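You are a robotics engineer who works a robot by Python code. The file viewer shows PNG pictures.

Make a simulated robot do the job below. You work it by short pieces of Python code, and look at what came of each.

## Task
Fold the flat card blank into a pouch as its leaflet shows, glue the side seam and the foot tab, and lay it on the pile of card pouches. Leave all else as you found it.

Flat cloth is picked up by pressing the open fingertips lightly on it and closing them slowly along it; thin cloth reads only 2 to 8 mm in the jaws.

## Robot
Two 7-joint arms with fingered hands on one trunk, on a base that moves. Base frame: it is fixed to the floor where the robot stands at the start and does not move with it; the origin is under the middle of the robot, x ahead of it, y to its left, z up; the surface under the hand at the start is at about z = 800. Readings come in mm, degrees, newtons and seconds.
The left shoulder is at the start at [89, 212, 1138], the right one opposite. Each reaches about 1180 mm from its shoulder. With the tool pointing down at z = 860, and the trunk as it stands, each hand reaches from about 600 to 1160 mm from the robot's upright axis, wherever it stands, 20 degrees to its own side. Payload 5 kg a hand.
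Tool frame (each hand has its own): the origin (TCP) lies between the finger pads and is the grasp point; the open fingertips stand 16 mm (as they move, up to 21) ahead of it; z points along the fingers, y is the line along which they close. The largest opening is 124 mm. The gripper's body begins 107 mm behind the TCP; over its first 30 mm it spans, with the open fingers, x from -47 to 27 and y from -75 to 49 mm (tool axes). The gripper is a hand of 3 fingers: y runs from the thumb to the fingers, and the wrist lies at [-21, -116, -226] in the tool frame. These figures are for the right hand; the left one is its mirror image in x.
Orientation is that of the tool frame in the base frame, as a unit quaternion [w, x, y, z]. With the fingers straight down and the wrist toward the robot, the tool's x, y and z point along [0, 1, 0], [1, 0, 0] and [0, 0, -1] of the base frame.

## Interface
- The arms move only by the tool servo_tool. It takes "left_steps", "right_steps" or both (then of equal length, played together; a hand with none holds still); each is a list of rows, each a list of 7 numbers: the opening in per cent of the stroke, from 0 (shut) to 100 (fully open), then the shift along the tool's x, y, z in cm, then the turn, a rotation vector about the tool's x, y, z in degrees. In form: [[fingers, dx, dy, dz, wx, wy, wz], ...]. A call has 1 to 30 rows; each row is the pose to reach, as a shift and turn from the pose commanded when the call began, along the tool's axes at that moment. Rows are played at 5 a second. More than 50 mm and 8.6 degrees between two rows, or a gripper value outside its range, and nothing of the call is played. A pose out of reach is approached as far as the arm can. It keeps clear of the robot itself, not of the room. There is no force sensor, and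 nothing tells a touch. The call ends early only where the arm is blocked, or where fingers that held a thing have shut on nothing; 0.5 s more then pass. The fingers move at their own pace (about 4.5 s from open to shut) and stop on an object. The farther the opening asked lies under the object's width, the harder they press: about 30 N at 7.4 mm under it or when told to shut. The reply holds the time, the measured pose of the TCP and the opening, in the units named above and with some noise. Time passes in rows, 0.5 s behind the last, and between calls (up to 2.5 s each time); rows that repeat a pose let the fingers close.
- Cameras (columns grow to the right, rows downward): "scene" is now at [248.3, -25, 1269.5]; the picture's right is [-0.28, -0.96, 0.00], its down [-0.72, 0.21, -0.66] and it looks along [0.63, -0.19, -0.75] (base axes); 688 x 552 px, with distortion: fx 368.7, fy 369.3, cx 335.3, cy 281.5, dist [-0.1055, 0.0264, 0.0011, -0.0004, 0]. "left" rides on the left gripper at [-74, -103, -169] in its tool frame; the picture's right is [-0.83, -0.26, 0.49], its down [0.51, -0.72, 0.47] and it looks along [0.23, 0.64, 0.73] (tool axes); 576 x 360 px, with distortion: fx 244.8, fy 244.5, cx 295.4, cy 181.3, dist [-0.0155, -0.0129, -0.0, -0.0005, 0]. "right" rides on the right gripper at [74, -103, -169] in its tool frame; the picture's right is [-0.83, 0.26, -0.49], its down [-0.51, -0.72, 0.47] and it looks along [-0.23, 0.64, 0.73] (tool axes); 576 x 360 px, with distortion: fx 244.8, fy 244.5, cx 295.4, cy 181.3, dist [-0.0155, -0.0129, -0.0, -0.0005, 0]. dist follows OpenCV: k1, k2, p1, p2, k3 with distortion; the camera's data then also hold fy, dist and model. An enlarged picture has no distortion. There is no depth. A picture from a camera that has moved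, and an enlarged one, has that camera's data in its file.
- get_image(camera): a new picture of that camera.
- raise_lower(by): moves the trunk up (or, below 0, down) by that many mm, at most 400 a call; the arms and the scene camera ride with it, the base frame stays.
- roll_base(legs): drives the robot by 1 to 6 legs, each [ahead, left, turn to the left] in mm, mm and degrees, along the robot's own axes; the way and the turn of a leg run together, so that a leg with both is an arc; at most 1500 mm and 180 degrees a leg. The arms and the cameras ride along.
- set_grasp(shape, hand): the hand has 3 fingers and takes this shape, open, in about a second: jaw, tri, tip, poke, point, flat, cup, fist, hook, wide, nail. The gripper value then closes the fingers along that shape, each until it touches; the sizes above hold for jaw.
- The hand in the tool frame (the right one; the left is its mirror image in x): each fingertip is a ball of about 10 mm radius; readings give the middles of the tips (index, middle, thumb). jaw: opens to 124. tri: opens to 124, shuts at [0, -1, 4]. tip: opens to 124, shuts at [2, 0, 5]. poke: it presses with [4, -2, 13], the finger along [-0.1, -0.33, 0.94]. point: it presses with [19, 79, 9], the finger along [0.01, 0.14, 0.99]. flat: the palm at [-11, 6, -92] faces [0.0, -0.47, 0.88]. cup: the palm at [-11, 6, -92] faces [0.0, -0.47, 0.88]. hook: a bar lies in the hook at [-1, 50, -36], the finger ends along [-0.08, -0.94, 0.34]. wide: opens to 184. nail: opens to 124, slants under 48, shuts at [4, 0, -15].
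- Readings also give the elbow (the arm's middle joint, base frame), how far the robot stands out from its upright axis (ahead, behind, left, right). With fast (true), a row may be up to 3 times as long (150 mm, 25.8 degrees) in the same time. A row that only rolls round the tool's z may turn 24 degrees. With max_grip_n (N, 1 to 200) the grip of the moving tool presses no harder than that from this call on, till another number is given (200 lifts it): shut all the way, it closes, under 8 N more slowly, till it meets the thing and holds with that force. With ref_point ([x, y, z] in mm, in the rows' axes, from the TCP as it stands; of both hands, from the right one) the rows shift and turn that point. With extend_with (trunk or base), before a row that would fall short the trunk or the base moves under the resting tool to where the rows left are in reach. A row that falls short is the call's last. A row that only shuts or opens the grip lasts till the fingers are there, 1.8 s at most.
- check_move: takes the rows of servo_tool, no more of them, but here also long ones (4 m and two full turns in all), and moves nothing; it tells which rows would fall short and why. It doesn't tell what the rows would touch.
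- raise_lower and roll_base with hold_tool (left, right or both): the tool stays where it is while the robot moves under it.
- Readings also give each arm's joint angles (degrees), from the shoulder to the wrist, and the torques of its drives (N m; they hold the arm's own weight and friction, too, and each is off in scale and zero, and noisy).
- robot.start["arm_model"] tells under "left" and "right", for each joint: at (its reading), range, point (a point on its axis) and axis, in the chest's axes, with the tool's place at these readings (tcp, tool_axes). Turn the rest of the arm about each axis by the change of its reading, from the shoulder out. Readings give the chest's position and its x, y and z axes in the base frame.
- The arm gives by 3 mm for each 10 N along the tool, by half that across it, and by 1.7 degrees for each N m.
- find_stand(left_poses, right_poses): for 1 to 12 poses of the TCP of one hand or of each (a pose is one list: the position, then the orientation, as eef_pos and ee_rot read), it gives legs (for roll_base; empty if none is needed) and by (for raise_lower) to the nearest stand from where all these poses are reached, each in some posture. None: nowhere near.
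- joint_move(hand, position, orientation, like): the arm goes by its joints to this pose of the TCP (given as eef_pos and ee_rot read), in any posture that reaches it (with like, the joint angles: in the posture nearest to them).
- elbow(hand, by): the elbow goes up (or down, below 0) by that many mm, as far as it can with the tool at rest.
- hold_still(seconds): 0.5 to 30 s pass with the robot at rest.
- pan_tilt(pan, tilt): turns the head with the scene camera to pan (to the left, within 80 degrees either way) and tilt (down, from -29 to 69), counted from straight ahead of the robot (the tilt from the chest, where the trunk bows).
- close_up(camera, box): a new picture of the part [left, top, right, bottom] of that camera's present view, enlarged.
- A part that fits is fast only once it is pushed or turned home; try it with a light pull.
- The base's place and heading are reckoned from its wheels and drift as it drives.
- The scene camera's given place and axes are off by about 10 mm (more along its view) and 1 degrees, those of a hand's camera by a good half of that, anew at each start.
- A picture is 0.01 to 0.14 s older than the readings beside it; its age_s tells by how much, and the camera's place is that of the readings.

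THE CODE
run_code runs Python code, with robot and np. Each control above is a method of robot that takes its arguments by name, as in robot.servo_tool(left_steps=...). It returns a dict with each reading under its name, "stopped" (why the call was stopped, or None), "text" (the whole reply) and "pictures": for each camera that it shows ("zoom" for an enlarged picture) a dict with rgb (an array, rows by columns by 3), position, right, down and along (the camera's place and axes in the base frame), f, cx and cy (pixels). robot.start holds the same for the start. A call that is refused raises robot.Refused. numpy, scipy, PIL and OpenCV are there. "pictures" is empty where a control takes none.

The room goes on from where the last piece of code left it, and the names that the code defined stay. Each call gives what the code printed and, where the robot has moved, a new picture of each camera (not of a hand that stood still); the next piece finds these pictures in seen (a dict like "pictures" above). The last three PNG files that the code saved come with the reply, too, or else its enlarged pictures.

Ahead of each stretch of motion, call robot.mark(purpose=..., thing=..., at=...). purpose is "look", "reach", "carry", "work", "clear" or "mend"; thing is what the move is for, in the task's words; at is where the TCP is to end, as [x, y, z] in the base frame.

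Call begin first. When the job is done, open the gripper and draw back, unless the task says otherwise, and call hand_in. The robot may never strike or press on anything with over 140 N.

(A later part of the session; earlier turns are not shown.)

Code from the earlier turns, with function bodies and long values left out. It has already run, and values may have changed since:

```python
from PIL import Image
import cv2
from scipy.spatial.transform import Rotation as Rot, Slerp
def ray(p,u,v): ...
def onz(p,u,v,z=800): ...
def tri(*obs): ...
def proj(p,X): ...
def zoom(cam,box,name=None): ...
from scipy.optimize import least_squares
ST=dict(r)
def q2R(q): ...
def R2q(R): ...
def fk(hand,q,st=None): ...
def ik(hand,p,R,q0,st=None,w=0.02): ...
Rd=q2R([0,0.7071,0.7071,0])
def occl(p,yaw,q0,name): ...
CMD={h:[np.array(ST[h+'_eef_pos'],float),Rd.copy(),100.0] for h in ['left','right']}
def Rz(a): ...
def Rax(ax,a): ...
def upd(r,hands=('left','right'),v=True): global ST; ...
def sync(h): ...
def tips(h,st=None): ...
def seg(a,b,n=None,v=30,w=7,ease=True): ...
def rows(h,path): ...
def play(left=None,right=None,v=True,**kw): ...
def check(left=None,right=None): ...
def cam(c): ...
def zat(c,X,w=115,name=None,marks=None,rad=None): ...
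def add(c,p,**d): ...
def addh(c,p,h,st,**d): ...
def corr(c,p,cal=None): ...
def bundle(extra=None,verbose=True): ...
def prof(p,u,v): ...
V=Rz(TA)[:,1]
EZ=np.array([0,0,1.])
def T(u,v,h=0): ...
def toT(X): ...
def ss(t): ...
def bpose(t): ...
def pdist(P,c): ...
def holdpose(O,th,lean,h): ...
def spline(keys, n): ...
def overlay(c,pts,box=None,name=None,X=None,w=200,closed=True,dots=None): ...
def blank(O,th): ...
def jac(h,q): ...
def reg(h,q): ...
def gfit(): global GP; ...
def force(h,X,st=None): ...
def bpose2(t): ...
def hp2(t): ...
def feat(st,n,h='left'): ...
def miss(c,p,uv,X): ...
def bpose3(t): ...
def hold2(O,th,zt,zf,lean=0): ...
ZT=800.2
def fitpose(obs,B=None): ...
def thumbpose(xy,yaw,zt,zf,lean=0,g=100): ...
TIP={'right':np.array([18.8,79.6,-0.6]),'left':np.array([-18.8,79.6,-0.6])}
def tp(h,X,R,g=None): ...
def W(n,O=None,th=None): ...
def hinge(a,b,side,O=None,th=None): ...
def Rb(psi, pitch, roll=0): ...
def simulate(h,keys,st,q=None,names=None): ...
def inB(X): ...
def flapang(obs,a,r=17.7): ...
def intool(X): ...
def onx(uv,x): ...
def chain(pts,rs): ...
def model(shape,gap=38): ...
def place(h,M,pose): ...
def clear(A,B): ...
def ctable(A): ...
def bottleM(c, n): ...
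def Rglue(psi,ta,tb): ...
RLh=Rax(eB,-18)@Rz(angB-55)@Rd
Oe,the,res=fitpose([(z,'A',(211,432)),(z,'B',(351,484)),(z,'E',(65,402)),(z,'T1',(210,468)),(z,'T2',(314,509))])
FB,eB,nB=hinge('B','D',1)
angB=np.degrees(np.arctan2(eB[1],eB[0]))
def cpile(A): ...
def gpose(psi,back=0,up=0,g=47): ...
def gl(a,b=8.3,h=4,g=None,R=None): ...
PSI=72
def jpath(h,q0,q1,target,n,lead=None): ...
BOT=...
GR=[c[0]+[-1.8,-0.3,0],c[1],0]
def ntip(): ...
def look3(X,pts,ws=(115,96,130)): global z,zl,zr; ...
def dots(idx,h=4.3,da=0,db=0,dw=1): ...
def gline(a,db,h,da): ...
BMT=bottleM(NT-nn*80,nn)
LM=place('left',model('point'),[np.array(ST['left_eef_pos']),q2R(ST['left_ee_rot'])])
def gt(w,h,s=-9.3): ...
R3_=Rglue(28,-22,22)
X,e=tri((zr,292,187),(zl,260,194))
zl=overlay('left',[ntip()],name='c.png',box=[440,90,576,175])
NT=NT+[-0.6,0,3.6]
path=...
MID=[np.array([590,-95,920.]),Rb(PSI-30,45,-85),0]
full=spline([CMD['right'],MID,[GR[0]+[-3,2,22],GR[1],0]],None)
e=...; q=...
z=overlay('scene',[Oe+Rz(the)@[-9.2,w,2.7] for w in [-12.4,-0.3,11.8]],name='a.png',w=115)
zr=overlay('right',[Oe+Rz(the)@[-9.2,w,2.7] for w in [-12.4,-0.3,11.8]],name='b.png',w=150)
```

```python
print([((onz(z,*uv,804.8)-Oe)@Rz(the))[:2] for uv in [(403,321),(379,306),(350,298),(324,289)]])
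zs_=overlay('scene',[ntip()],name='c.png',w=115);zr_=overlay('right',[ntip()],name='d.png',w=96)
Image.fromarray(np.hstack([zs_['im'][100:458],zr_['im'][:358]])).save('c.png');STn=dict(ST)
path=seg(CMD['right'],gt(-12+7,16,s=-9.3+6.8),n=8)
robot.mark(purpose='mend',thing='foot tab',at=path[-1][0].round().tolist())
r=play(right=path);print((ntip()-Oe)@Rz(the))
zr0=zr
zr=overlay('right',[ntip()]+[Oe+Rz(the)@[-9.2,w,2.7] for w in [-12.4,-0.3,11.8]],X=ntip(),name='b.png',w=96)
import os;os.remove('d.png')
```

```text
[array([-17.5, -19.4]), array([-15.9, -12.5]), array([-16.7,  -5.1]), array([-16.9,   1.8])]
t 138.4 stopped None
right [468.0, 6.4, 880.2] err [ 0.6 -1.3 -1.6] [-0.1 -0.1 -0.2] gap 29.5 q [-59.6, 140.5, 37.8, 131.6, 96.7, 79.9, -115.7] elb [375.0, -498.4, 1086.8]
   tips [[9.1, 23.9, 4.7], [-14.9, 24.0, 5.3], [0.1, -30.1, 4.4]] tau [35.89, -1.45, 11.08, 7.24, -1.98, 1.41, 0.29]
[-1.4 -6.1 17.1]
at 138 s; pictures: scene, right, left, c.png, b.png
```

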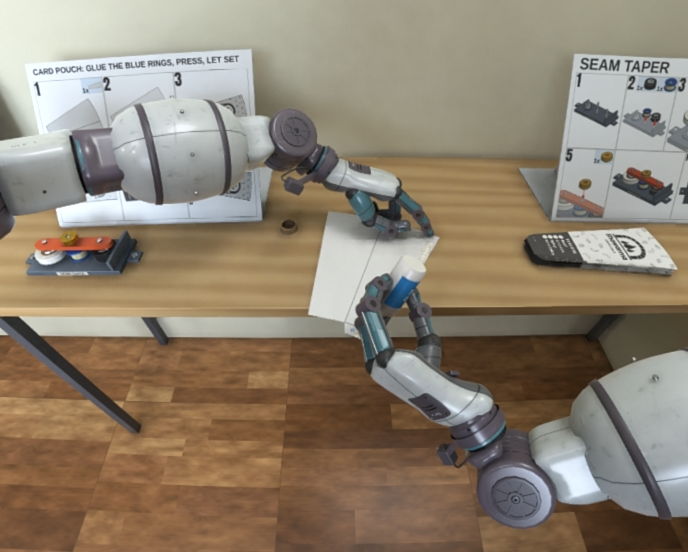

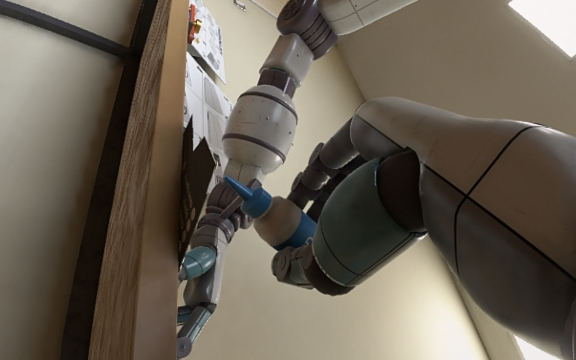

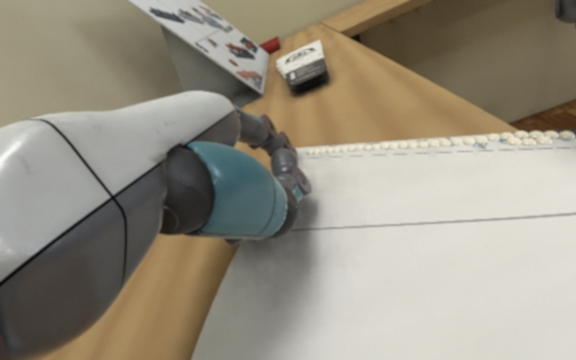

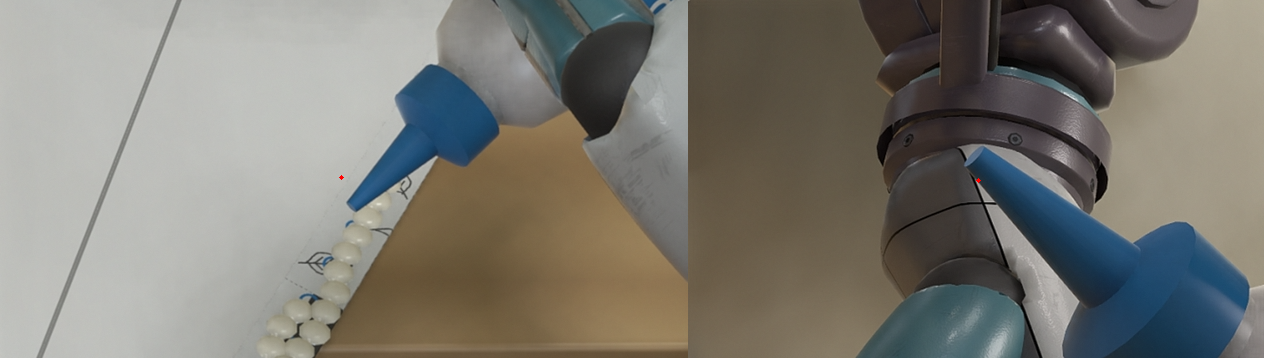

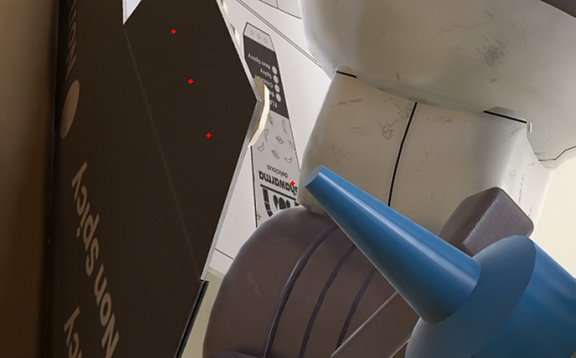

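```python
X,e=tri((zs_,351,307),(zr_,286,157));print(q2R(STn['right_ee_rot']).T@(X-STn['right_eef_pos']),e,NT)
Rr=q2R(ST['right_ee_rot'])
zr2=overlay('right',[ntip()],X=ntip(),name='b.png',w=96)
o,d=ray(zr,314,178);o2=Rr.T@(o-ST['right_eef_pos']);d2=Rr.T@d
for y in [-4,-2.5,0,2]:
    t=(y-o2[1])/d2[1];print(o2+t*d2,(o+t*d-Oe)@Rz(the))
z=overlay('scene',[ntip()],X=ntip()+[20,0,40],name='a.png',w=115)
```

```text
[ 73.6  -1.  -18.4] [0.1, 0.1] [ 71.7   1.9 -10. ]
[ 69.7  -4.  -22.3] [ -9.1 -17.2  14.2]
[ 69.7  -2.5 -20.1] [ -7.9 -15.   15.2]
[ 69.8   0.  -16.3] [ -5.8 -11.4  16.9]
[ 69.8   2.  -13.3] [-4.1 -8.5 18.3]
at 138 s; pictures: b.png, a.png
```

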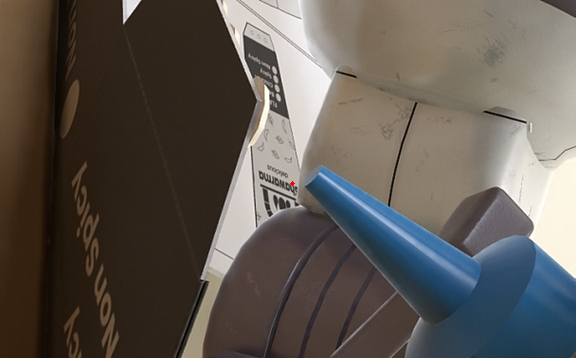

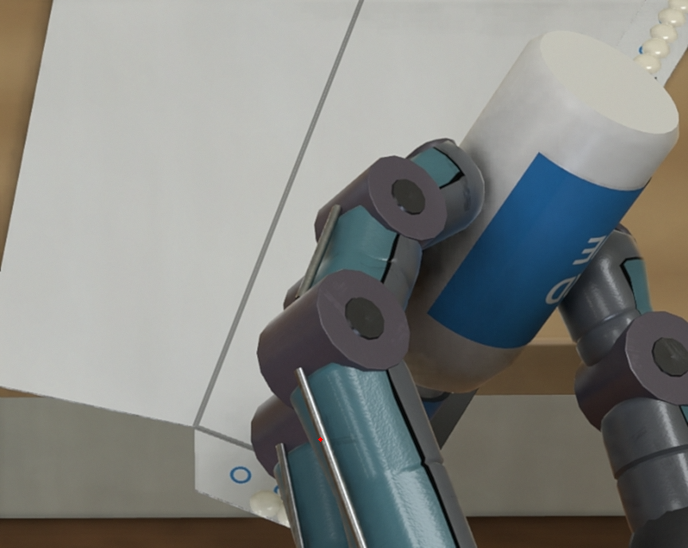

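```python
NT=np.array([69.7,-2.7,-20.3]);s_=-9.3
path=[gt(-12,9,s_),gt(-11.5,4.5,s_),gt(-11.5,4.1,s_),gt(-11.5,4.1,s_)]+[gt(w,4.0,s_) for w in np.linspace(-8,14.5,8)]+[gt(14.5,4.0,s_)]*2+[gt(14,14,-8),gt(8,28,-2)]
robot.mark(purpose='mend',thing='foot tab',at=path[-3][0].round().tolist())
r=play(right=path,v=False)
full=spline([CMD['right'],MID,[GR[0]+[-3,2,22],GR[1],0]],None)
robot.mark(purpose='carry',thing='glue bottle',at=GR[0].round().tolist())
r=play(right=full[:8])
z=overlay('scene',[Oe+Rz(the)@[-9.2,w,2.7] for w in [-12.4,-0.3,11.8]]+[ntip()],name='a.png',w=130)
zr=overlay('right',[Oe+Rz(the)@[-9.2,w,2.7] for w in [-12.4,-0.3,11.8]],name='b.png',w=150)
```

```text
t 144.1 stopped None
right [531.8, -35.4, 913.7] err [-0.1 -1.6 -0.4] [-0.   0.   0.2] gap 31.4 q [-49.0, 129.8, 42.5, 136.3, 117.9, 66.0, -84.3] elb [319.5, -562.8, 1154.1]
   tips [[9.1, 23.9, 4.7], [-14.9, 24.0, 5.3], [0.1, -30.1, 4.4]] tau [34.1, 2.01, 12.41, 5.33, -1.94, 1.29, 0.35]
at 144 s; pictures: scene, right, a.png, b.png
```

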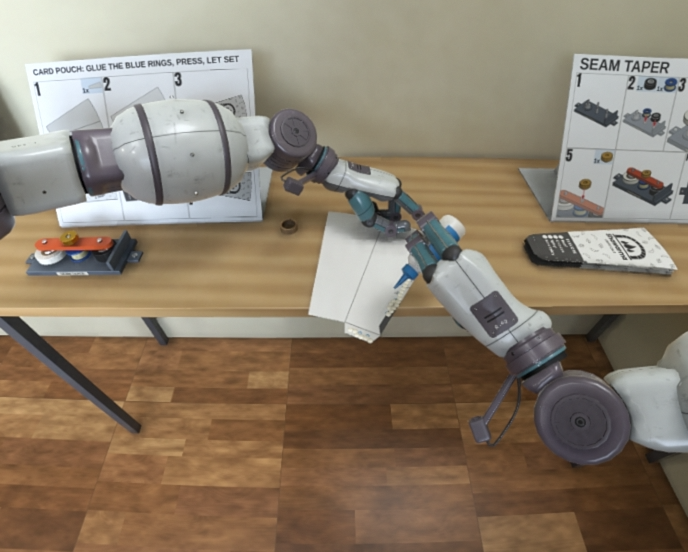

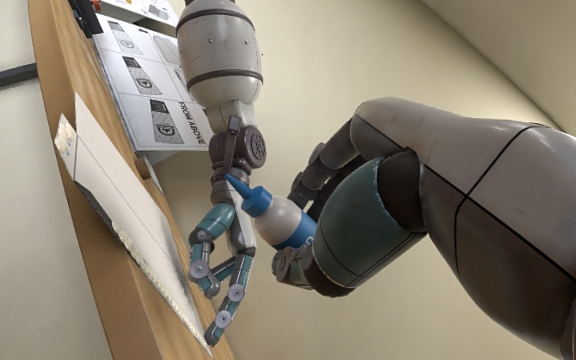

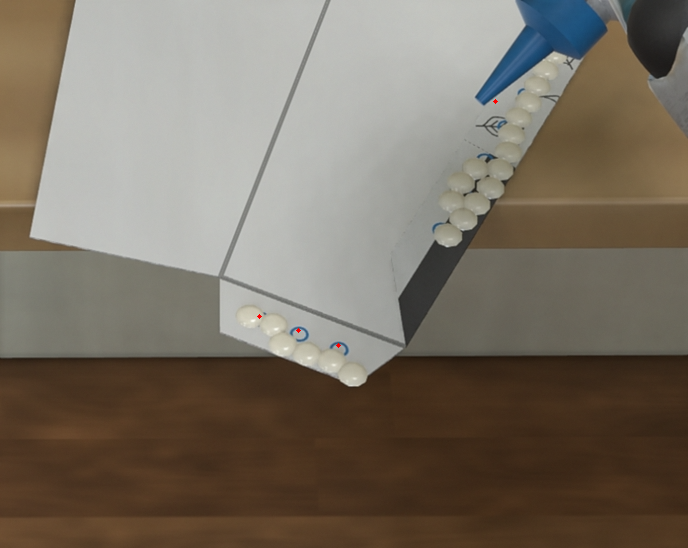

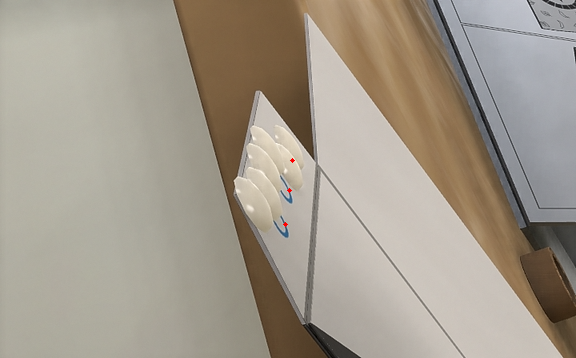

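```python
bl_=[((onz(z,*uv,804.4)-Oe)@Rz(the))[:2] for uv in [(249,316),(273,325)]];print(bl_)
s_=-9.3+(-7.3-np.mean(bl_,0)[0]);print(s_)
path=spline([CMD['right'],gt(-12,20,s_),gt(-12,4.3,s_)],9)+[gt(-12,3.8,s_)]*3+[gt(w,3.8,s_) for w in np.linspace(-9,1.5,5)]+[gt(1.5,3.8,s_)]*2+[gt(1.5,14,s_),gt(0,28,0)]
robot.mark(purpose='mend',thing='foot tab',at=path[-3][0].round().tolist())
r=play(right=path,v=False)
full=spline([CMD['right'],MID,[GR[0]+[-3,2,22],GR[1],0]],None)
robot.mark(purpose='carry',thing='glue bottle',at=GR[0].round().tolist())
r=play(right=full[:8])
z=overlay('scene',[Oe+Rz(the)@[-9.2,w,2.7] for w in [-12.4,-0.3,11.8]]+[ntip()],name='a.png',w=130)
```

```text
[array([-11.4,  13.9]), array([-11.4,   6.5])]
-5.194652127410033
t 151.5 stopped None
right [531.8, -39.1, 914.7] err [-0.2 -2.   0.6] [ 0.1 -0.1  0.2] gap 31.8 q [-48.5, 129.6, 41.9, 136.2, 117.4, 66.0, -83.7] elb [315.6, -563.9, 1154.9]
   tips [[9.1, 23.9, 4.7], [-14.9, 24.0, 5.3], [0.1, -30.1, 4.4]] tau [33.6, 4.09, 12.6, 5.41, -1.81, 1.33, 0.35]
at 151 s; pictures: scene, right, a.png
```

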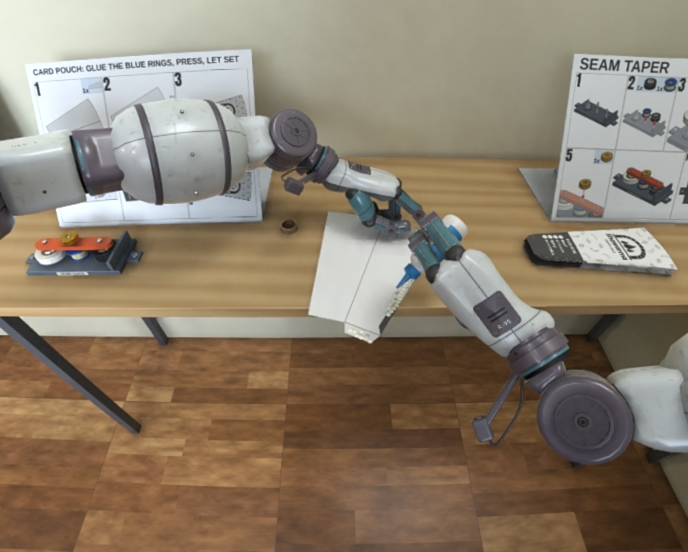

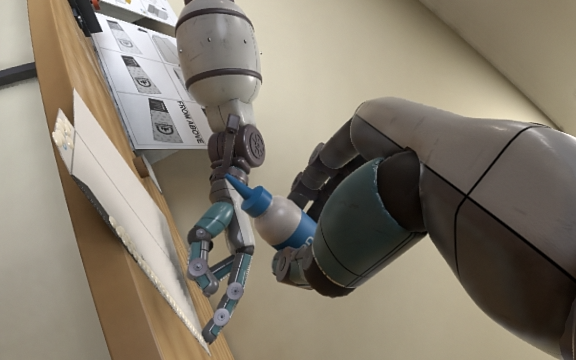

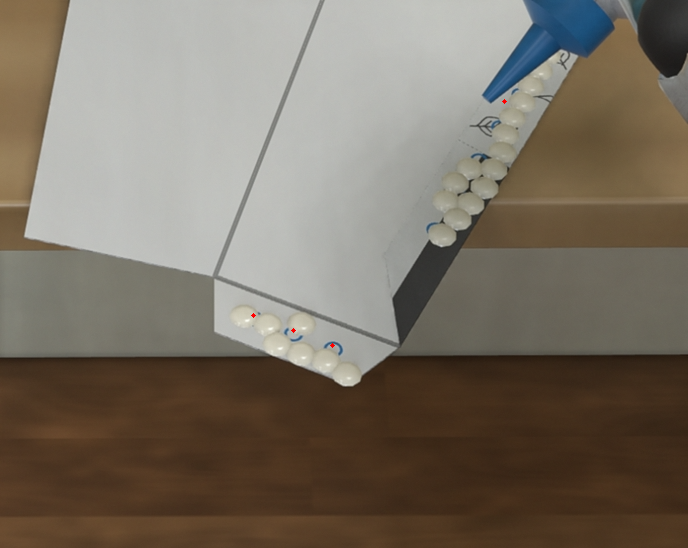

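```python
r=play(right=full[8:]+seg(full[-1],[GR[0]+[0,0,0.5],GR[1],0],n=4))
zb=overlay('right',[BOT,np.r_[BOT[:2],ZT]],name='a.png',w=260)
zb2=overlay('left',[BOT,np.r_[BOT[:2],ZT]],name='b.png',w=200)
zb3=overlay('scene',[BOT,np.r_[BOT[:2],ZT]],name='c.png',w=130)
```

```text
t 157.2 stopped None
right [671.3, -164.2, 849.7] err [-0.3 -0.5 -0.5] [-0.3  0.  -0.2] gap 31.8 q [-49.5, 120.1, 47.3, 112.1, 121.4, 30.4, 46.3] elb [258.1, -612.8, 1145.3]
   tips [[9.1, 23.9, 4.7], [-14.9, 24.0, 5.3], [0.1, -30.1, 4.4]] tau [37.12, 4.2, 14.8, 1.98, -0.77, 1.28, 0.04]
at 157 s; pictures: scene, right, a.png, b.png, c.png
```

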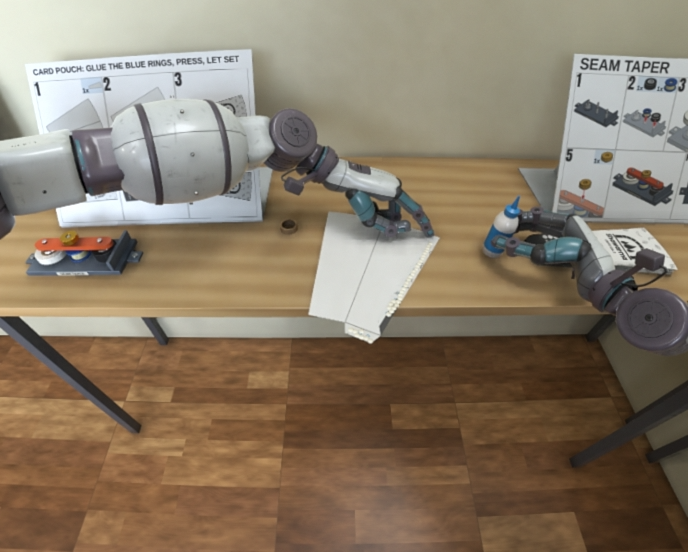

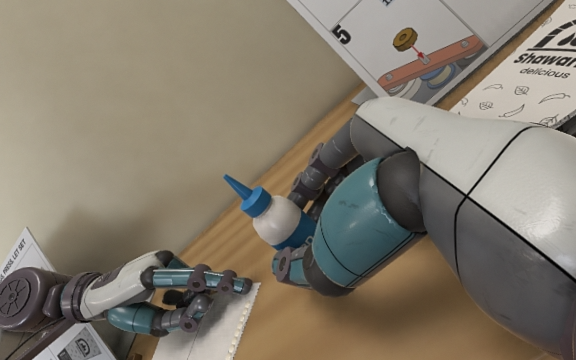

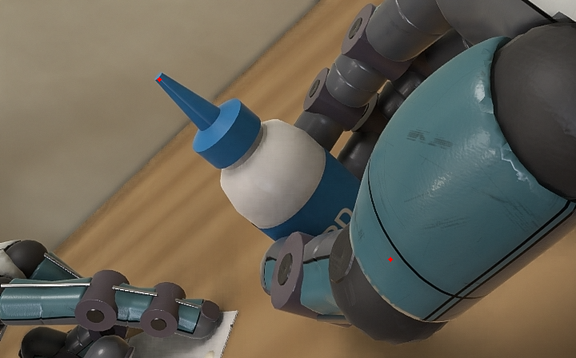

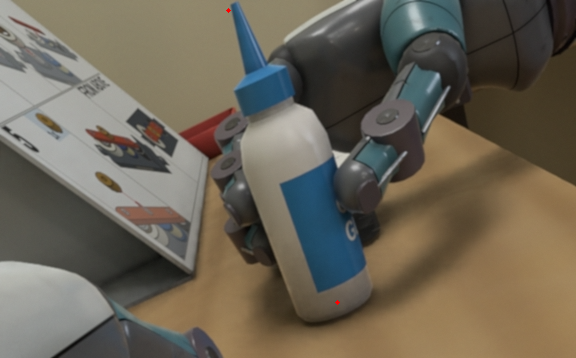

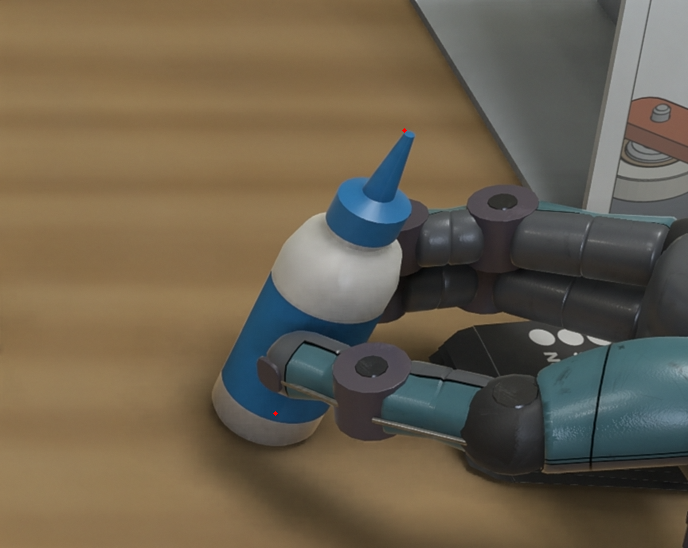

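```python
FA,eA,nA=hinge('A','C',-1);angA=np.degrees(np.arctan2(eA[1],eA[0]))
def inA(X): return (np.array(X)-FA(0,0,0))@np.array([eA,nA,EZ]).T
print(inA(W('E')),inA(W('F')),toT(W('E')))
PP=np.array([[0,0],[247,0],[247,56],[235.8,109.6],[-5.7,56.9]],np.float32)
def cpanel(A,phi):
    X=inA(A[:,:3]);c,s=np.cos(np.radians(phi)),np.sin(np.radians(phi))
    rho=-X[:,1]*c+X[:,2]*s;nn=X[:,1]*s+X[:,2]*c
    return min(np.hypot(max(0,-cv2.pointPolygonTest(PP,(float(a),float(r_)),True)),n_)-rr for a,r_,n_,rr in zip(X[:,0],rho,nn,A[:,3]))
FING=np.array([np.r_[np.array(a)+(np.array(b)-a)*t,9.3] for a,b in [((19,78,0),(18,75,-20)),((18,75,-20),(17,68,-44)),((17,68,-44),(12,39,-97))] for t in np.linspace(0,1,14)])
RL=Rax(V,-6)@Rax(eA,-20)@Rz(angA-55)@Rd
print('finger dir',(RL@[-0.01,0.14,0.99])@np.array([eA,nA,EZ]).T)
def lift_pose(phi,rad,a,R=None):
    R=RL if R is None else R
    for ang in np.arange(phi-40,phi,0.25):
        p=tp('left',FA(a,-rad*np.cos(np.radians(ang)),rad*np.sin(np.radians(ang))),R)
        if cpanel(place('left',FING,p),phi)<0.3: return p
def pushed(p,phi0):
    F=place('left',FING,p)
    while cpanel(F,phi0)<0 and phi0<181: phi0+=0.25
    return phi0
LPTS=[(-14,-72,-5),(-9,-66,-5),(-8,-62.5,-3),(-8,-60.5,2),(-7,-58.5,8),(-5,-56,15),(-2,-51,23),(2,-44,31),(5,-36,37),(8,-27,42),(10,-18,45),(10,-10,46),(10,-4,46)]
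phi=4
for a in LPTS:
    p=tp('left',FA(*a),RL);phi=pushed(p,phi);H=place('left',model('point'),p);print(a,phi,round(ctable(H),1))
# right hand
RH=Rax(eB,6)@Rz(angB+50)@Rd
hold=tp('right',FB(140,36,32),RH,100);pre=gpose(PSI,62,10,60)
q0,e=ik('right',pre[0],pre[1],ST['right_joint angles']);q1,e1=ik('right',hold[0],hold[1],[-35,136,45,122,60,-30,50]);print(q0,e,q1,e1)
sv=CMD['right'];CMD['right']=pre;jp=jpath('right',q0,q1,hold,14);CMD['right']=sv
BM=bottleM(np.r_[BOT[:2],ZT+44],EZ)
for p in jp:
    H=place('right',model('point'),p);print(inB(p[0]+p[1]@TIP['right']),round(ctable(H)),round(cpile(H)),round(clear(H,BM)),round(clear(H,LM)))
H=place('right',model('point'),tp('right',FB(140,36,8),RH));print('panel 100',cpanel(H,100),clear(H,place('left',model('point'),tp('left',FA(10,-4,46),RL))))
for yw_,ln in [(30,15),(40,15),(30,20),(20,20),(45,10)]:
    R=Rax(eB,ln)@Rz(angB+yw_)@Rd;print(yw_,ln,[round(clear(place('right',model('point'),tp('right',FB(238,b,10),R)),BM)) for b in [4,-4,-14]],round(ctable(place('right',model('point')[:-0 or None],tp('right',FB(238,0,30),R)))))
```

```text
[ -5.7 -56.8   3.9] [ 235.8 -109.4    7.1] [483.4  26.7   4.2]
finger dir [ 0.2  0.4 -0.9]
(-14, -72, -5) 4 -0.3
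(-9, -66, -5) 4 -1.2
(-8, -62.5, -3) 5.25 0.8
(-8, -60.5, 2) 12.0 5.7
(-7, -58.5, 8) 19.25 7.3
(-5, -56, 15) 26.75 10.7
(-2, -51, 23) 36.5 16.4
(2, -44, 31) 47.25 23.0
(5, -36, 37) 57.25 28.6
(8, -27, 42) 68.0 33.4
(10, -18, 45) 79.5 36.6
(10, -10, 46) 89.25 38.2
(10, -4, 46) 97.0 38.8
[-47.1 111.6  48.2 113.5 111.9  23.7  53.3] 0.005296503643780135 [-40.6 133.1  57.3 127.9  43.4 -41.9  74.3] 0.007894106910724126
[ 325.6 -136.2   91.6] 55 33 43 172
[ 301.9 -107.5   88.8] 55 33 12 137
[273.4 -78.   83.8] 53 41 -15 100
[242.1 -50.5  76.1] 50 55 -6 68
[210.7 -27.2  65.9] 45 67 22 48
[182.   -9.3  54.1] 40 85 32 47
[158.3   3.4  41.9] 32 104 48 56
[141.2  11.8  31. ] 21 121 63 59
[131.1  17.3  22.8] 13 137 76 62
[127.1  21.4  18.3] 8 151 87 61
[127.9  25.   17.9] 8 163 97 59
[131.4  28.8  20.9] 11 171 105 54
[135.9  32.6  26.2] 16 174 113 49
[140.  36.  32.] 22 176 115 44
panel 100 37.0718295566655 93.93500696978933
30 15 [25, 21, 16] 20
40 15 [15, 12, 8] 20
30 20 [20, 17, 13] 20
20 20 [29, 25, 22] 20
45 10 [16, 12, 7] 20
at 157 s; pictures: none, as the robot has not moved
```

```python
def RLf(t): return Rax(-nA,-(25-15*t))@Rax(eA,-16)@Rz(angA-68)@Rd
print((RLf(0)@[-0.01,0.14,0.99])@np.array([eA,nA,EZ]).T)
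LPTS=[(-24,-38,-9,0),(-14,-38,-9,0),(-8,-38,-8,0),(-6.5,-39,-3,0),(-6,-39.5,4,0),(-5,-39,12,0),(-4,-36.5,20,0),(-2,-32,28,0.1),(1,-26,34,.3),(5,-19,39,.5),(9,-12,42,.7),(12,-6,43.5,.9),(13,-3.5,44,1)]
for da in [0,-3,3]:
    phi=4;o=[]
    for a in LPTS:
        p=tp('left',FA(a[0]+da,*a[1:3]),RLf(a[3]));phi=pushed(p,phi);H=place('left',model('point'),p);o.append((phi,round(ctable(H))))
    print(da,o)
from scipy.interpolate import PchipInterpolator as PI
def jspline(h,qs,c,target,n):
    qs=np.array(qs);d=np.r_[0,np.cumsum(np.abs(np.diff(qs,axis=0)).max(1))];f=PI(d/d[-1],qs)
    P0,R0,_=fk(h,qs[0]);dp=c[0]-P0;dr=Rot.from_matrix(c[1]@R0.T).as_rotvec();out=[]
    for i in range(1,n+1):
        t=i/n;t=0.5*t+0.5*ss(t);P,R,_=fk(h,f(t));R=Rot.from_matrix(R).as_matrix()
        out.append([P+dp*(1-t),Rot.from_rotvec(dr*(1-t)).as_matrix()@R,target[2]])
    out[-1]=target;return out
def ikpos(h,X,q,wr):
    def f(x):
        P,R,_=fk(h,np.r_[x,wr]);return np.r_[P+R@TIP[h]-X,0.05*(x-q[:4])]
    return np.r_[least_squares(f,q[:4]).x,wr]
qm=ikpos('right',np.array([607,-185,880.]),np.array([-42,108,46,124.]),[95,4,58]);print(qm)
jp=jspline('right',[q0,qm,q1],pre,hold,15)
for p in jp:
    H=place('right',model('point'),p);print(inB(p[0]+p[1]@TIP['right']),round(ctable(H)),round(cpile(H)),round(clear(H,BM)),round(clear(H,LM)))
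c=CMD['left']
lkeys=[c,[c[0]+[0,0,12]+nB*2,c[1],100],tp('left',FB(232,45,42),RLh),tp('left',FA(20,-36,38),RLf(0)),tp('left',FA(-24,-38,18),RLf(0)),tp('left',FA(-24,-38,-9),RLf(0))]
lp=spline(lkeys,18)
print([round(cpanel(place('left',model('point'),p),4)) for p in lp])
simulate('left',lkeys+[tp('left',FA(13,-3.5,44),RLf(1))],ST)
check(right=[pre]+jp);check(left=lp)
```

```text
[ 0.4  0.4 -0.8]
0 [(4, 5), (4, 0), (8.0, -1), (18.25, 4), (27.25, 11), (37.0, 13), (46.0, 18), (56.0, 24), (65.25, 28), (76.5, 32), (86.5, 35), (94.75, 36), (98.0, 36)]
-3 [(4, 8), (4, 1), (4, 0), (10.25, 5), (20.75, 11), (32.5, 15), (43.0, 20), (54.75, 25), (65.25, 30), (76.5, 33), (86.5, 36), (94.75, 37), (98.0, 37)]
3 [(4, 3), (4, -1), (15.75, -1), (24.0, 4), (31.5, 8), (39.5, 10), (47.75, 16), (56.5, 22), (65.25, 27), (76.5, 31), (86.5, 34), (94.75, 35), (98.0, 35)]
[-41.1 102.1  45.9 125.2  95.    4.   58. ]
[ 322.  -162.2   92.3] 56 34 55 192
[ 293.3 -161.2   93.3] 59 46 39 183
[ 259.8 -156.8   94.3] 62 63 30 173
[ 227.1 -150.3   90.2] 61 68 35 164
[ 203.1 -144.7   74. ] 52 70 45 157
[ 184.4 -139.8   53.4] 41 73 59 152
[ 168.8 -134.3   34.1] 24 81 70 149
[ 157.6 -127.4   17.6] 8 87 76 147
[ 151.2 -117.7    5.4] -5 93 78 141
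[ 149.2 -103.4   -1.5] -10 97 77 131
[150.  -83.2  -2.5] -10 98 75 115
[151.1 -56.9   2. ] -8 108 71 95
[150.3 -25.9  10.7] 1 127 77 77
[146.4   6.6  21.5] 11 150 95 60
[140.  36.  32.] 22 176 115 44
[17, 25, 38, 44, 43, 41, 38, 33, 31, 30, 28, 27, 25, 19, 16, 12, 10, 12]
0 [112.5  42.3 -93.   88.1 125.7 -41.1 -45.7] 0.0 elb [ 362.9  507.4 1062.2] wr [685.8 216.7 975.5]
1 [113.8  44.8 -92.   88.9 126.9 -43.8 -46.2] 0.0 elb [ 351.1  524.2 1073.9] wr [ 686.3  243.9 1000.5]
2 [104.6  78.1 -92.7 126.6 116.1 -18.1 -66.9] 0.0 elb [ 117.6  672.7 1091.8] wr [414.1 366.3 971.2]
3 [101.4  81.9 -94.3 130.6 116.4 -15.1 -70.9] 0.0 elb [  86.2  680.4 1095.5] wr [370.5 372.7 951.1]
4 [ 98.   80.6 -94.1 128.9 119.4 -13.4 -76.4] 0.0 elb [  93.   678.1 1085.6] wr [370.5 372.7 924.1]
5 [110.9  73.1 -95.  125.7 109.8 -28.2 -44.5] 0.0 elb [ 160.3  659.3 1095.8] wr [441.5 330.9 998.7]
every row is in reach
right fingertips at the last pose, as now bent (base frame): [[558.0, -28.0, 822.0], [571.0, -49.0, 820.0], [517.0, -64.0, 818.0]]
every row is in reach
left fingertips at the last pose, as now bent (base frame): [[446.0, 114.0, 791.0], [438.0, 224.0, 827.0], [424.0, 160.0, 802.0]]
at 157 s; pictures: scene
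```

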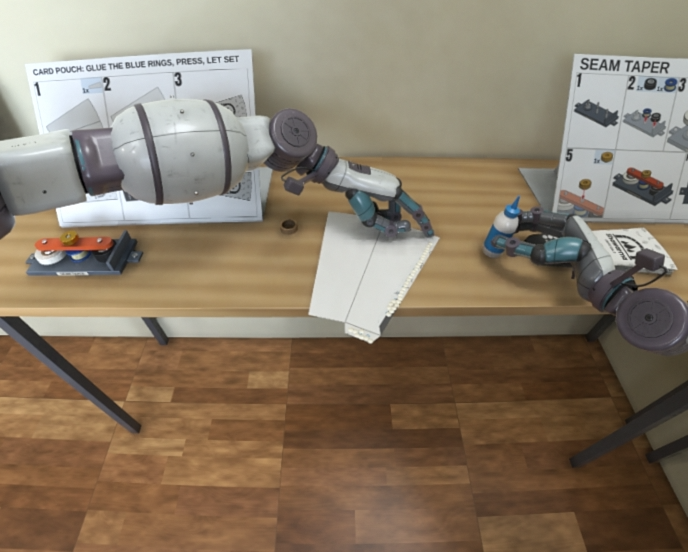

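```python
hs=np.interp(np.arange(15),[0,3,8,12,13,14],[92,90,62,44,38,26])
jp2=[[p+EZ*(hh-inB(p+R@TIP['right'])[2]),R,100] for (p,R,g),hh in zip(jp,hs)]+[tp('right',FB(140,36,h_),RH,100) for h_ in [16,9,4,3]]
print([(round(ctable(place('right',model('point'),p))),round(clear(place('right',model('point'),p),BM))) for p in jp2])
tx=robot.check_move(right_steps=rows('right',[pre]+jp2))['text'];print(tx)
assert 'every row' in tx
robot.mark(purpose='clear',thing='glue bottle',at=pre[0].round().tolist())
low=GR[0]+[0,0,-1.2]
r=play(right=[[low,GR[1],0],[low,GR[1],50]]+seg([low,GR[1],50],pre,n=5))
r=robot.set_grasp(shape='point',hand='right');upd(r,['right']);CMD['right'][2]=100
tx=robot.check_move(right_steps=rows('right',jp2))['text'];print(tx)
assert 'every row' in tx
robot.mark(purpose='reach',thing='flat card blank',at=jp2[-1][0].round().tolist())
r=play(right=jp2,max_grip_n=200)
print(inB(tips('right')[0]),force('right',tips('right')[0]))
z=overlay('scene',list(blank(Oe,the)),name='a.png',w=200)
```

```text
[(56, 55), (57, 38), (59, 28), (61, 35), (62, 47), (65, 60), (63, 71), (58, 77), (52, 79), (48, 78), (43, 77), (38, 82), (34, 86), (28, 97), (16, 115), (6, 114), (-1, 111), (-6, 110), (-7, 110)]
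every row is in reach
right fingertips at the last pose, as now bent (base frame): [[558.0, -28.0, 793.0], [571.0, -49.0, 791.0], [517.0, -64.0, 789.0]]
t 160.2 stopped None
right [655.1, -221.8, 873.2] err [ 0.3 -1.2 -1.5] [-0.3  0.  -0.2] gap 75.2 q [-46.5, 111.7, 47.3, 113.5, 112.3, 24.0, 52.9] elb [198.4, -644.4, 1149.9]
   tips [[9.6, 47.1, 4.7], [-14.9, 48.0, 5.3], [0.4, -47.9, 4.1]] tau [32.57, 7.94, 15.69, 2.01, -0.67, 1.51, 0.09]
t 161.8 stopped None
right [655.0, -221.8, 873.0] err [ 0.2 -1.2 -1.7] [-0.3  0.  -0.2] gap 0.0 q [-46.6, 111.7, 47.3, 113.5, 112.3, 24.0, 52.9] elb [194.5, -644.3, 1147.9]
   tips [[19.0, 79.1, -1.2], [-12.7, -10.0, -63.2], [24.3, 39.5, -31.6]] tau [32.54, 7.47, 15.48, 2.19, -0.56, 1.57, -0.02]
every row is in reach
right fingertips at the last pose, as now bent (base frame): [[599.0, 8.0, 804.0], [539.0, -72.0, 856.0], [563.0, -11.0, 832.0]]
t 165.9 stopped None
right [542.8, -48.3, 798.7] err [ 0.6 -0.3  3.2] [ 0.6 -0.6  0.1] gap 0.0 q [-44.4, 132.8, 57.4, 127.1, 37.9, -41.3, 76.3] elb [337.3, -540.9, 1193.3]
   tips [[19.5, 79.0, -0.5], [-14.2, -9.6, -69.7], [23.3, 36.9, -31.9]] tau [34.95, 5.08, 12.73, 1.45, -0.35, 0.16, 0.21]
[140.5  36.6   7.5] (array([-0.8, -0.9,  5.3]), [-4.66, -1.53, -2.55, -0.57, 0.48, -0.35, -0.09], [-1.73, -2.1, 0.11, -0.25, 0.02, 0.06, 0.02])
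at 166 s; pictures: scene, right, a.png
```

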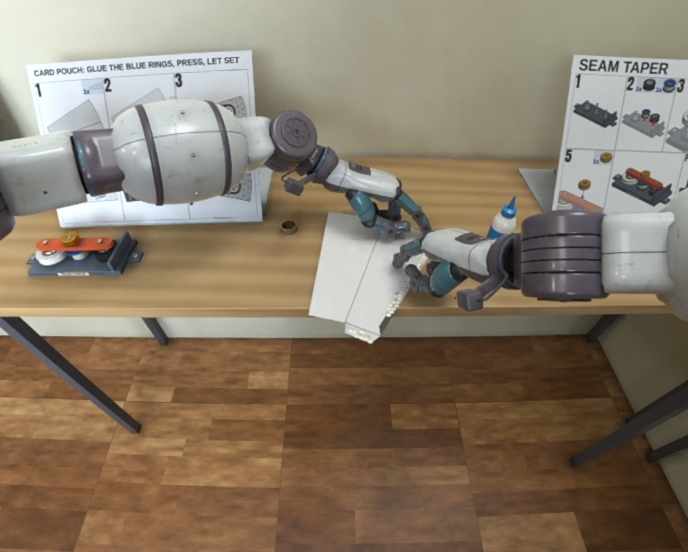

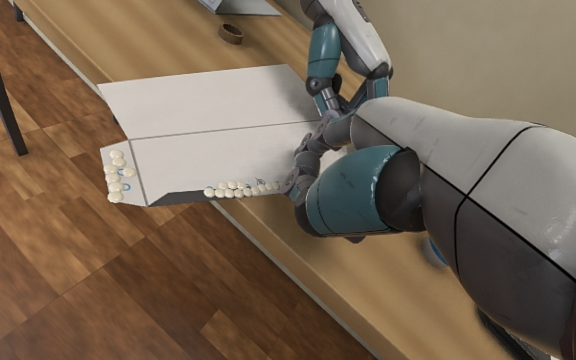

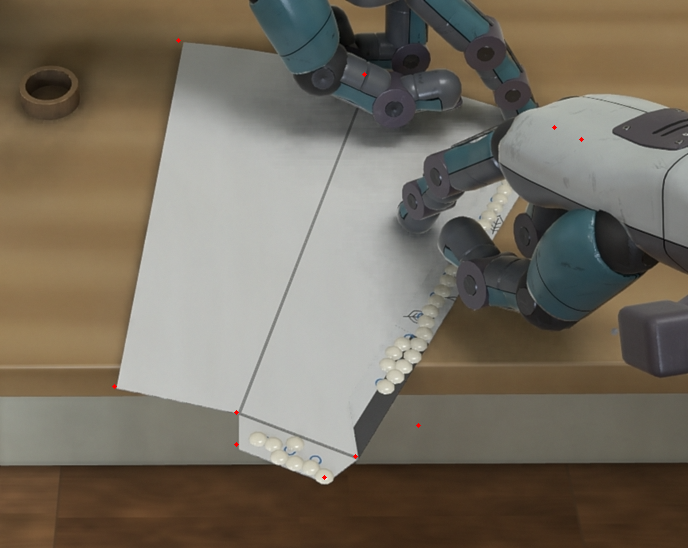

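```python
RM=place('right',model('point'),[np.array(ST['right_eef_pos']),q2R(ST['right_ee_rot'])])
print('flap edge clear',clear(RM,np.array([np.r_[FB(a,4.6,17),1] for a in range(26,240,4)])))
def RLf(t): return Rax(-nA,-(26-16*t))@Rax(eA,-(10+8*t))@Rz(angA-66)@Rd
c=CMD['left']
lkeys=[c,[c[0]+[0,0,12]+nB*1,c[1],100],tp('left',FB(236,45,44),RLh),tp('left',FA(20,-36,36),RLf(0)),tp('left',FA(-23,-37,16),RLf(0)),tp('left',FA(-20,-37,-8),RLf(0))]
lp=[[c[0]+[0,0,4],c[1],100],[c[0]+[0,0,9],c[1],100]]+spline(lkeys[1:],17)
LPTS=[(-13,-37,-8,0),(-8,-37,-7,0),(-6.5,-38,-2.5,0),(-6,-39,4,0),(-5,-39,12,0),(-4,-36.5,20,0),(-2,-32,28,0.1),(1,-26,34,.3),(5,-19,39,.5),(9,-12,42,.7),(12,-6,43.5,.9),(13,-3.5,44,1)]
up=[tp('left',FA(*a[:3]),RLf(a[3])) for a in LPTS]
print([round(clear(place('left',model('point'),p),RM)) for p in lp],[round(ctable(place('left',model('point'),p))) for p in lp[-4:]+up[:4]],[round(cpanel(place('left',model('point'),p),4)) for p in lp[-7:]])
robot.mark(purpose='reach',thing='big panel of the blank',at=lp[-1][0].round().tolist())
r=play(left=lp);print(inA(tips('left')[0]))
assert not r['stopped']
robot.mark(purpose='work',thing='big panel of the blank',at=up[-1][0].round().tolist())
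r=play(left=up[:6]);print(inA(tips('left')[0]))
z=overlay('scene',list(blank(Oe,the)),name='a.png',w=200)
```

```text
flap edge clear 7.307377363006712
[44, 44, 52, 60, 68, 70, 60, 46, 36, 39, 56, 79, 102, 115, 127, 138, 142, 144, 145] [30, 30, 24, 14, 10, 9, 11, 11] [25, 23, 19, 15, 12, 8, 8]
t 170.1 stopped None
left [451.6, 191.1, 774.1] err [ 0.9 -0.2  0.5] [-0.2  0.1  0.1] gap 0.0 q [109.5, 80.8, -105.1, 133.2, 75.0, -11.9, -31.1] elb [97.0, 679.9, 1101.2]
   tips [[-19.2, 76.4, -0.1], [14.2, -9.3, -69.0], [-22.9, 36.8, -32.2]] tau [17.21, 5.3, 14.0, 6.87, 0.41, 1.7, 0.43]
[-19.5 -38.3  -8. ]
t 171.9 stopped None
left [465.0, 188.5, 802.4] err [-1.6 -0.7  0.8] [ 0.1 -0.  -0.1] gap 119.1 q [111.9, 80.6, -102.8, 133.1, 80.8, -15.0, -33.7] elb [100.6, 680.3, 1104.7]
   tips [[-19.2, 76.4, -0.1], [14.2, -9.3, -69.0], [-22.9, 36.8, -32.2]] tau [17.73, 3.26, 14.6, 4.38, 0.34, 2.23, 0.51]
[ -6.2 -36.9  19.9]
at 172 s; pictures: scene, right, left, a.png
```

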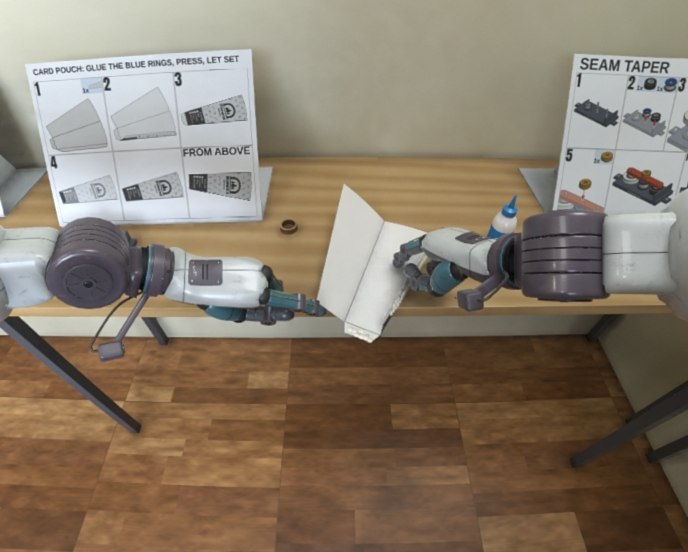

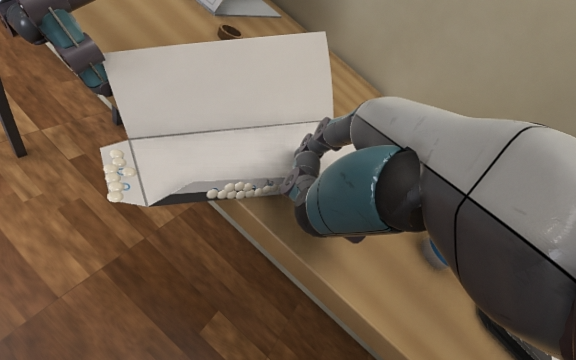

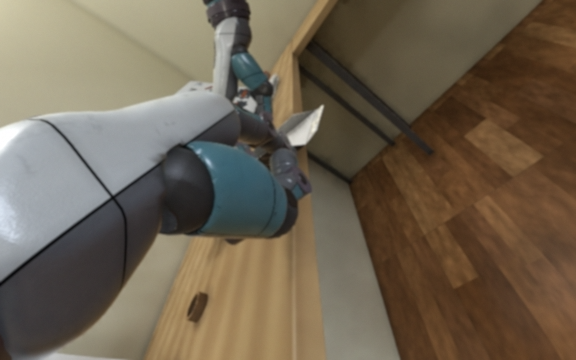

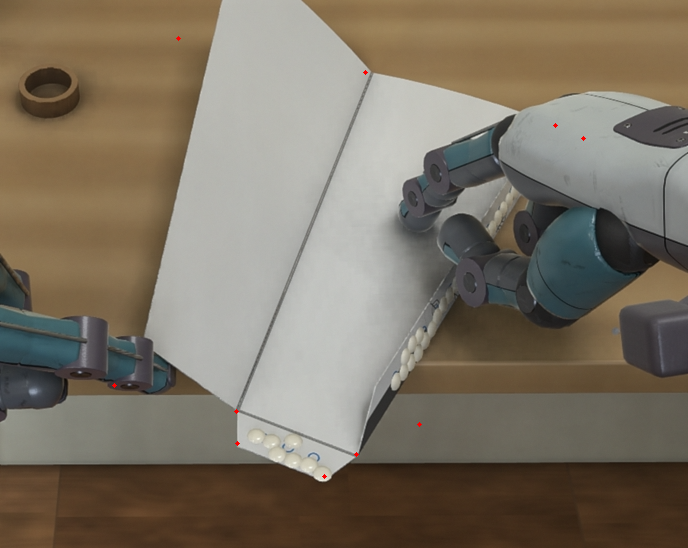

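```python
r=play(left=up[6:]);print(inA(tips('left')[0]))
RL2=Rax(eA,-12)@Rz(angA-55)@Rd
RR2=Rax(eB,20)@Rz(angB+28)@Rd
c=CMD['left'];lp=spline([c,tp('left',FA(40,-16,42),RLf(1)),tp('left',FA(195,-19,18),RL2),tp('left',FA(205,-13,15),RL2)],12)
c=CMD['right'];rp=spline([c,tp('right',FB(142,35,24),RH),tp('right',FB(175,15,42),RH),tp('right',FB(232,-17,36),RR2),tp('right',FB(237,-17,19),RR2)],12)
FE=np.array([np.r_[FB(a,4.6,17),1] for a in range(26,240,4)]+[np.r_[FB(a,1,8),4] for a in range(40,226,4)])
print([(round(clear(place('right',model('point'),p),BM)),round(clear(place('right',model('point'),p),FE))) for p in rp])
print([(round(cpanel(place('left',model('point'),p),98)),round(ctable(place('left',model('point'),p)))) for p in lp],toT(lp[-1][0]+RL2@[21,-116,-226]))
tx=robot.check_move(right_steps=rows('right',rp),left_steps=rows('left',lp))['text'];print(tx)
z=overlay('scene',list(blank(Oe,the)),name='a.png',w=200)
```

```text
t 173.6 stopped None
left [476.8, 150.1, 818.7] err [-0.1 -2.2  1. ] [0.  0.4 0.1] gap 0.0 q [114.2, 73.4, -100.0, 125.9, 113.3, -24.7, -46.0] elb [160.0, 660.5, 1100.5]
   tips [[-18.5, 77.9, 0.1], [14.2, -9.3, -69.0], [-22.9, 36.8, -32.2]] tau [21.43, 4.1, 16.7, 4.68, 0.54, 1.38, 0.34]
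[13.9 -1.5 44.6]
[(112, 13), (113, 19), (102, 18), (80, 16), (67, 16), (57, 16), (47, 16), (39, 17), (32, 17), (26, 17), (21, 13), (17, 10)]
[(4, 34), (9, 33), (12, 32), (13, 29), (14, 26), (14, 23), (14, 19), (14, 16), (13, 12), (11, 9), (8, 7), (5, 5)] [665.8 157.  198.3]
every row is in reach
left fingertips at the last pose, as now bent (base frame): [[671.0, 67.0, 815.0], [659.0, 171.0, 864.0], [648.0, 107.0, 840.0]]
right fingertips at the last pose, as now bent (base frame): [[673.0, -72.0, 819.0], [588.0, -138.0, 860.0], [630.0, -85.0, 843.0]]
at 174 s; pictures: scene, right, left, a.png
```

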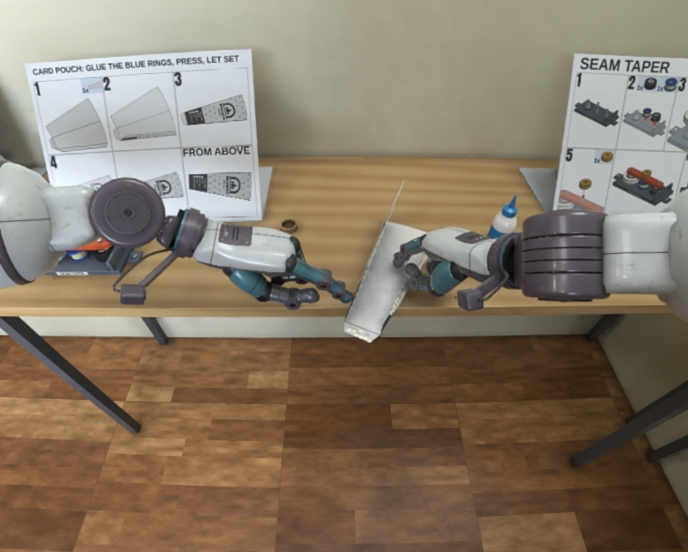

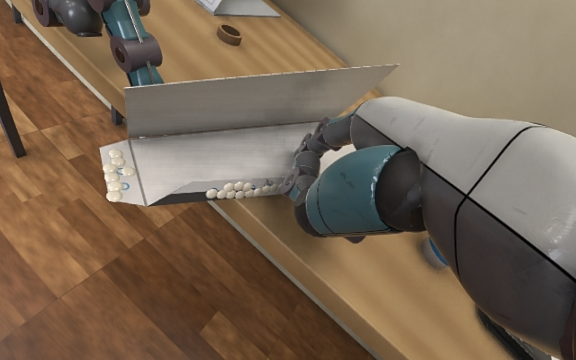

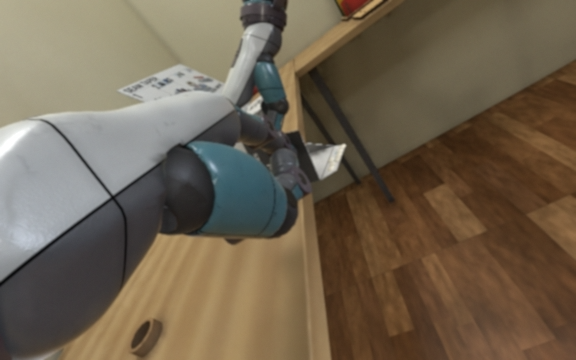

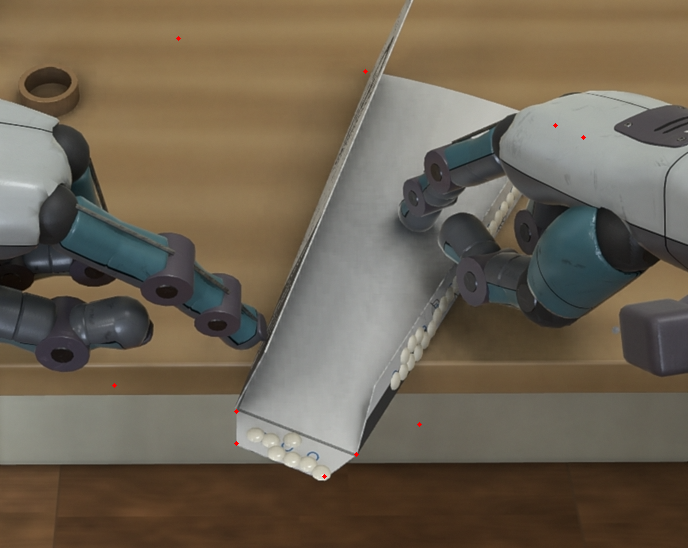

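```python
robot.mark(purpose='reach',thing='side seam flap',at=rp[-1][0].round().tolist())
r=play(left=lp,right=rp);print(inA(tips('left')[0]),inB(tips('right')[0]))
z=overlay('scene',list(blank(Oe,the))+[tips('right')[0],tips('left')[0]],name='a.png',w=200)
z2=overlay('scene',[W('C'),W('D'),tips('right')[0],tips('left')[0]],name='b.png',w=115)
zr=overlay('right',[W('A'),W('B'),W('C'),W('D')],name='c.png',box=[40,50,340,237])
```

```text
t 176.6 stopped None
left [648.9, 142.5, 799.8] err [-0.6 -0.1  0.1] [-0.2  0.3  0.1] gap 119.3 q [119.7, 54.9, -101.5, 100.5, 113.8, -34.0, -29.6] elb [294.1, 586.1, 1110.0]
   tips [[-19.4, 77.5, -0.8], [14.2, -9.3, -69.0], [-22.9, 36.8, -32.2]] tau [32.95, -0.06, 18.45, 0.74, 0.61, 1.27, 0.42]
right [601.8, -101.5, 800.2] err [ 0.5 -1.1 -0.6] [ 0.1 -0.1  0.3] gap 119.0 q [-49.2, 125.3, 60.7, 123.8, 27.8, -40.6, 98.9] elb [294.6, -582.5, 1155.1]
   tips [[19.8, 77.2, -0.5], [-14.2, -9.6, -69.7], [23.3, 36.9, -31.9]] tau [38.27, 3.86, 15.51, 2.18, -1.15, 0.38, 0.21]
[204.  -13.2  15.7] [236.  -17.7  18.7]
at 177 s; pictures: scene, right, left, a.png, b.png, c.png
```

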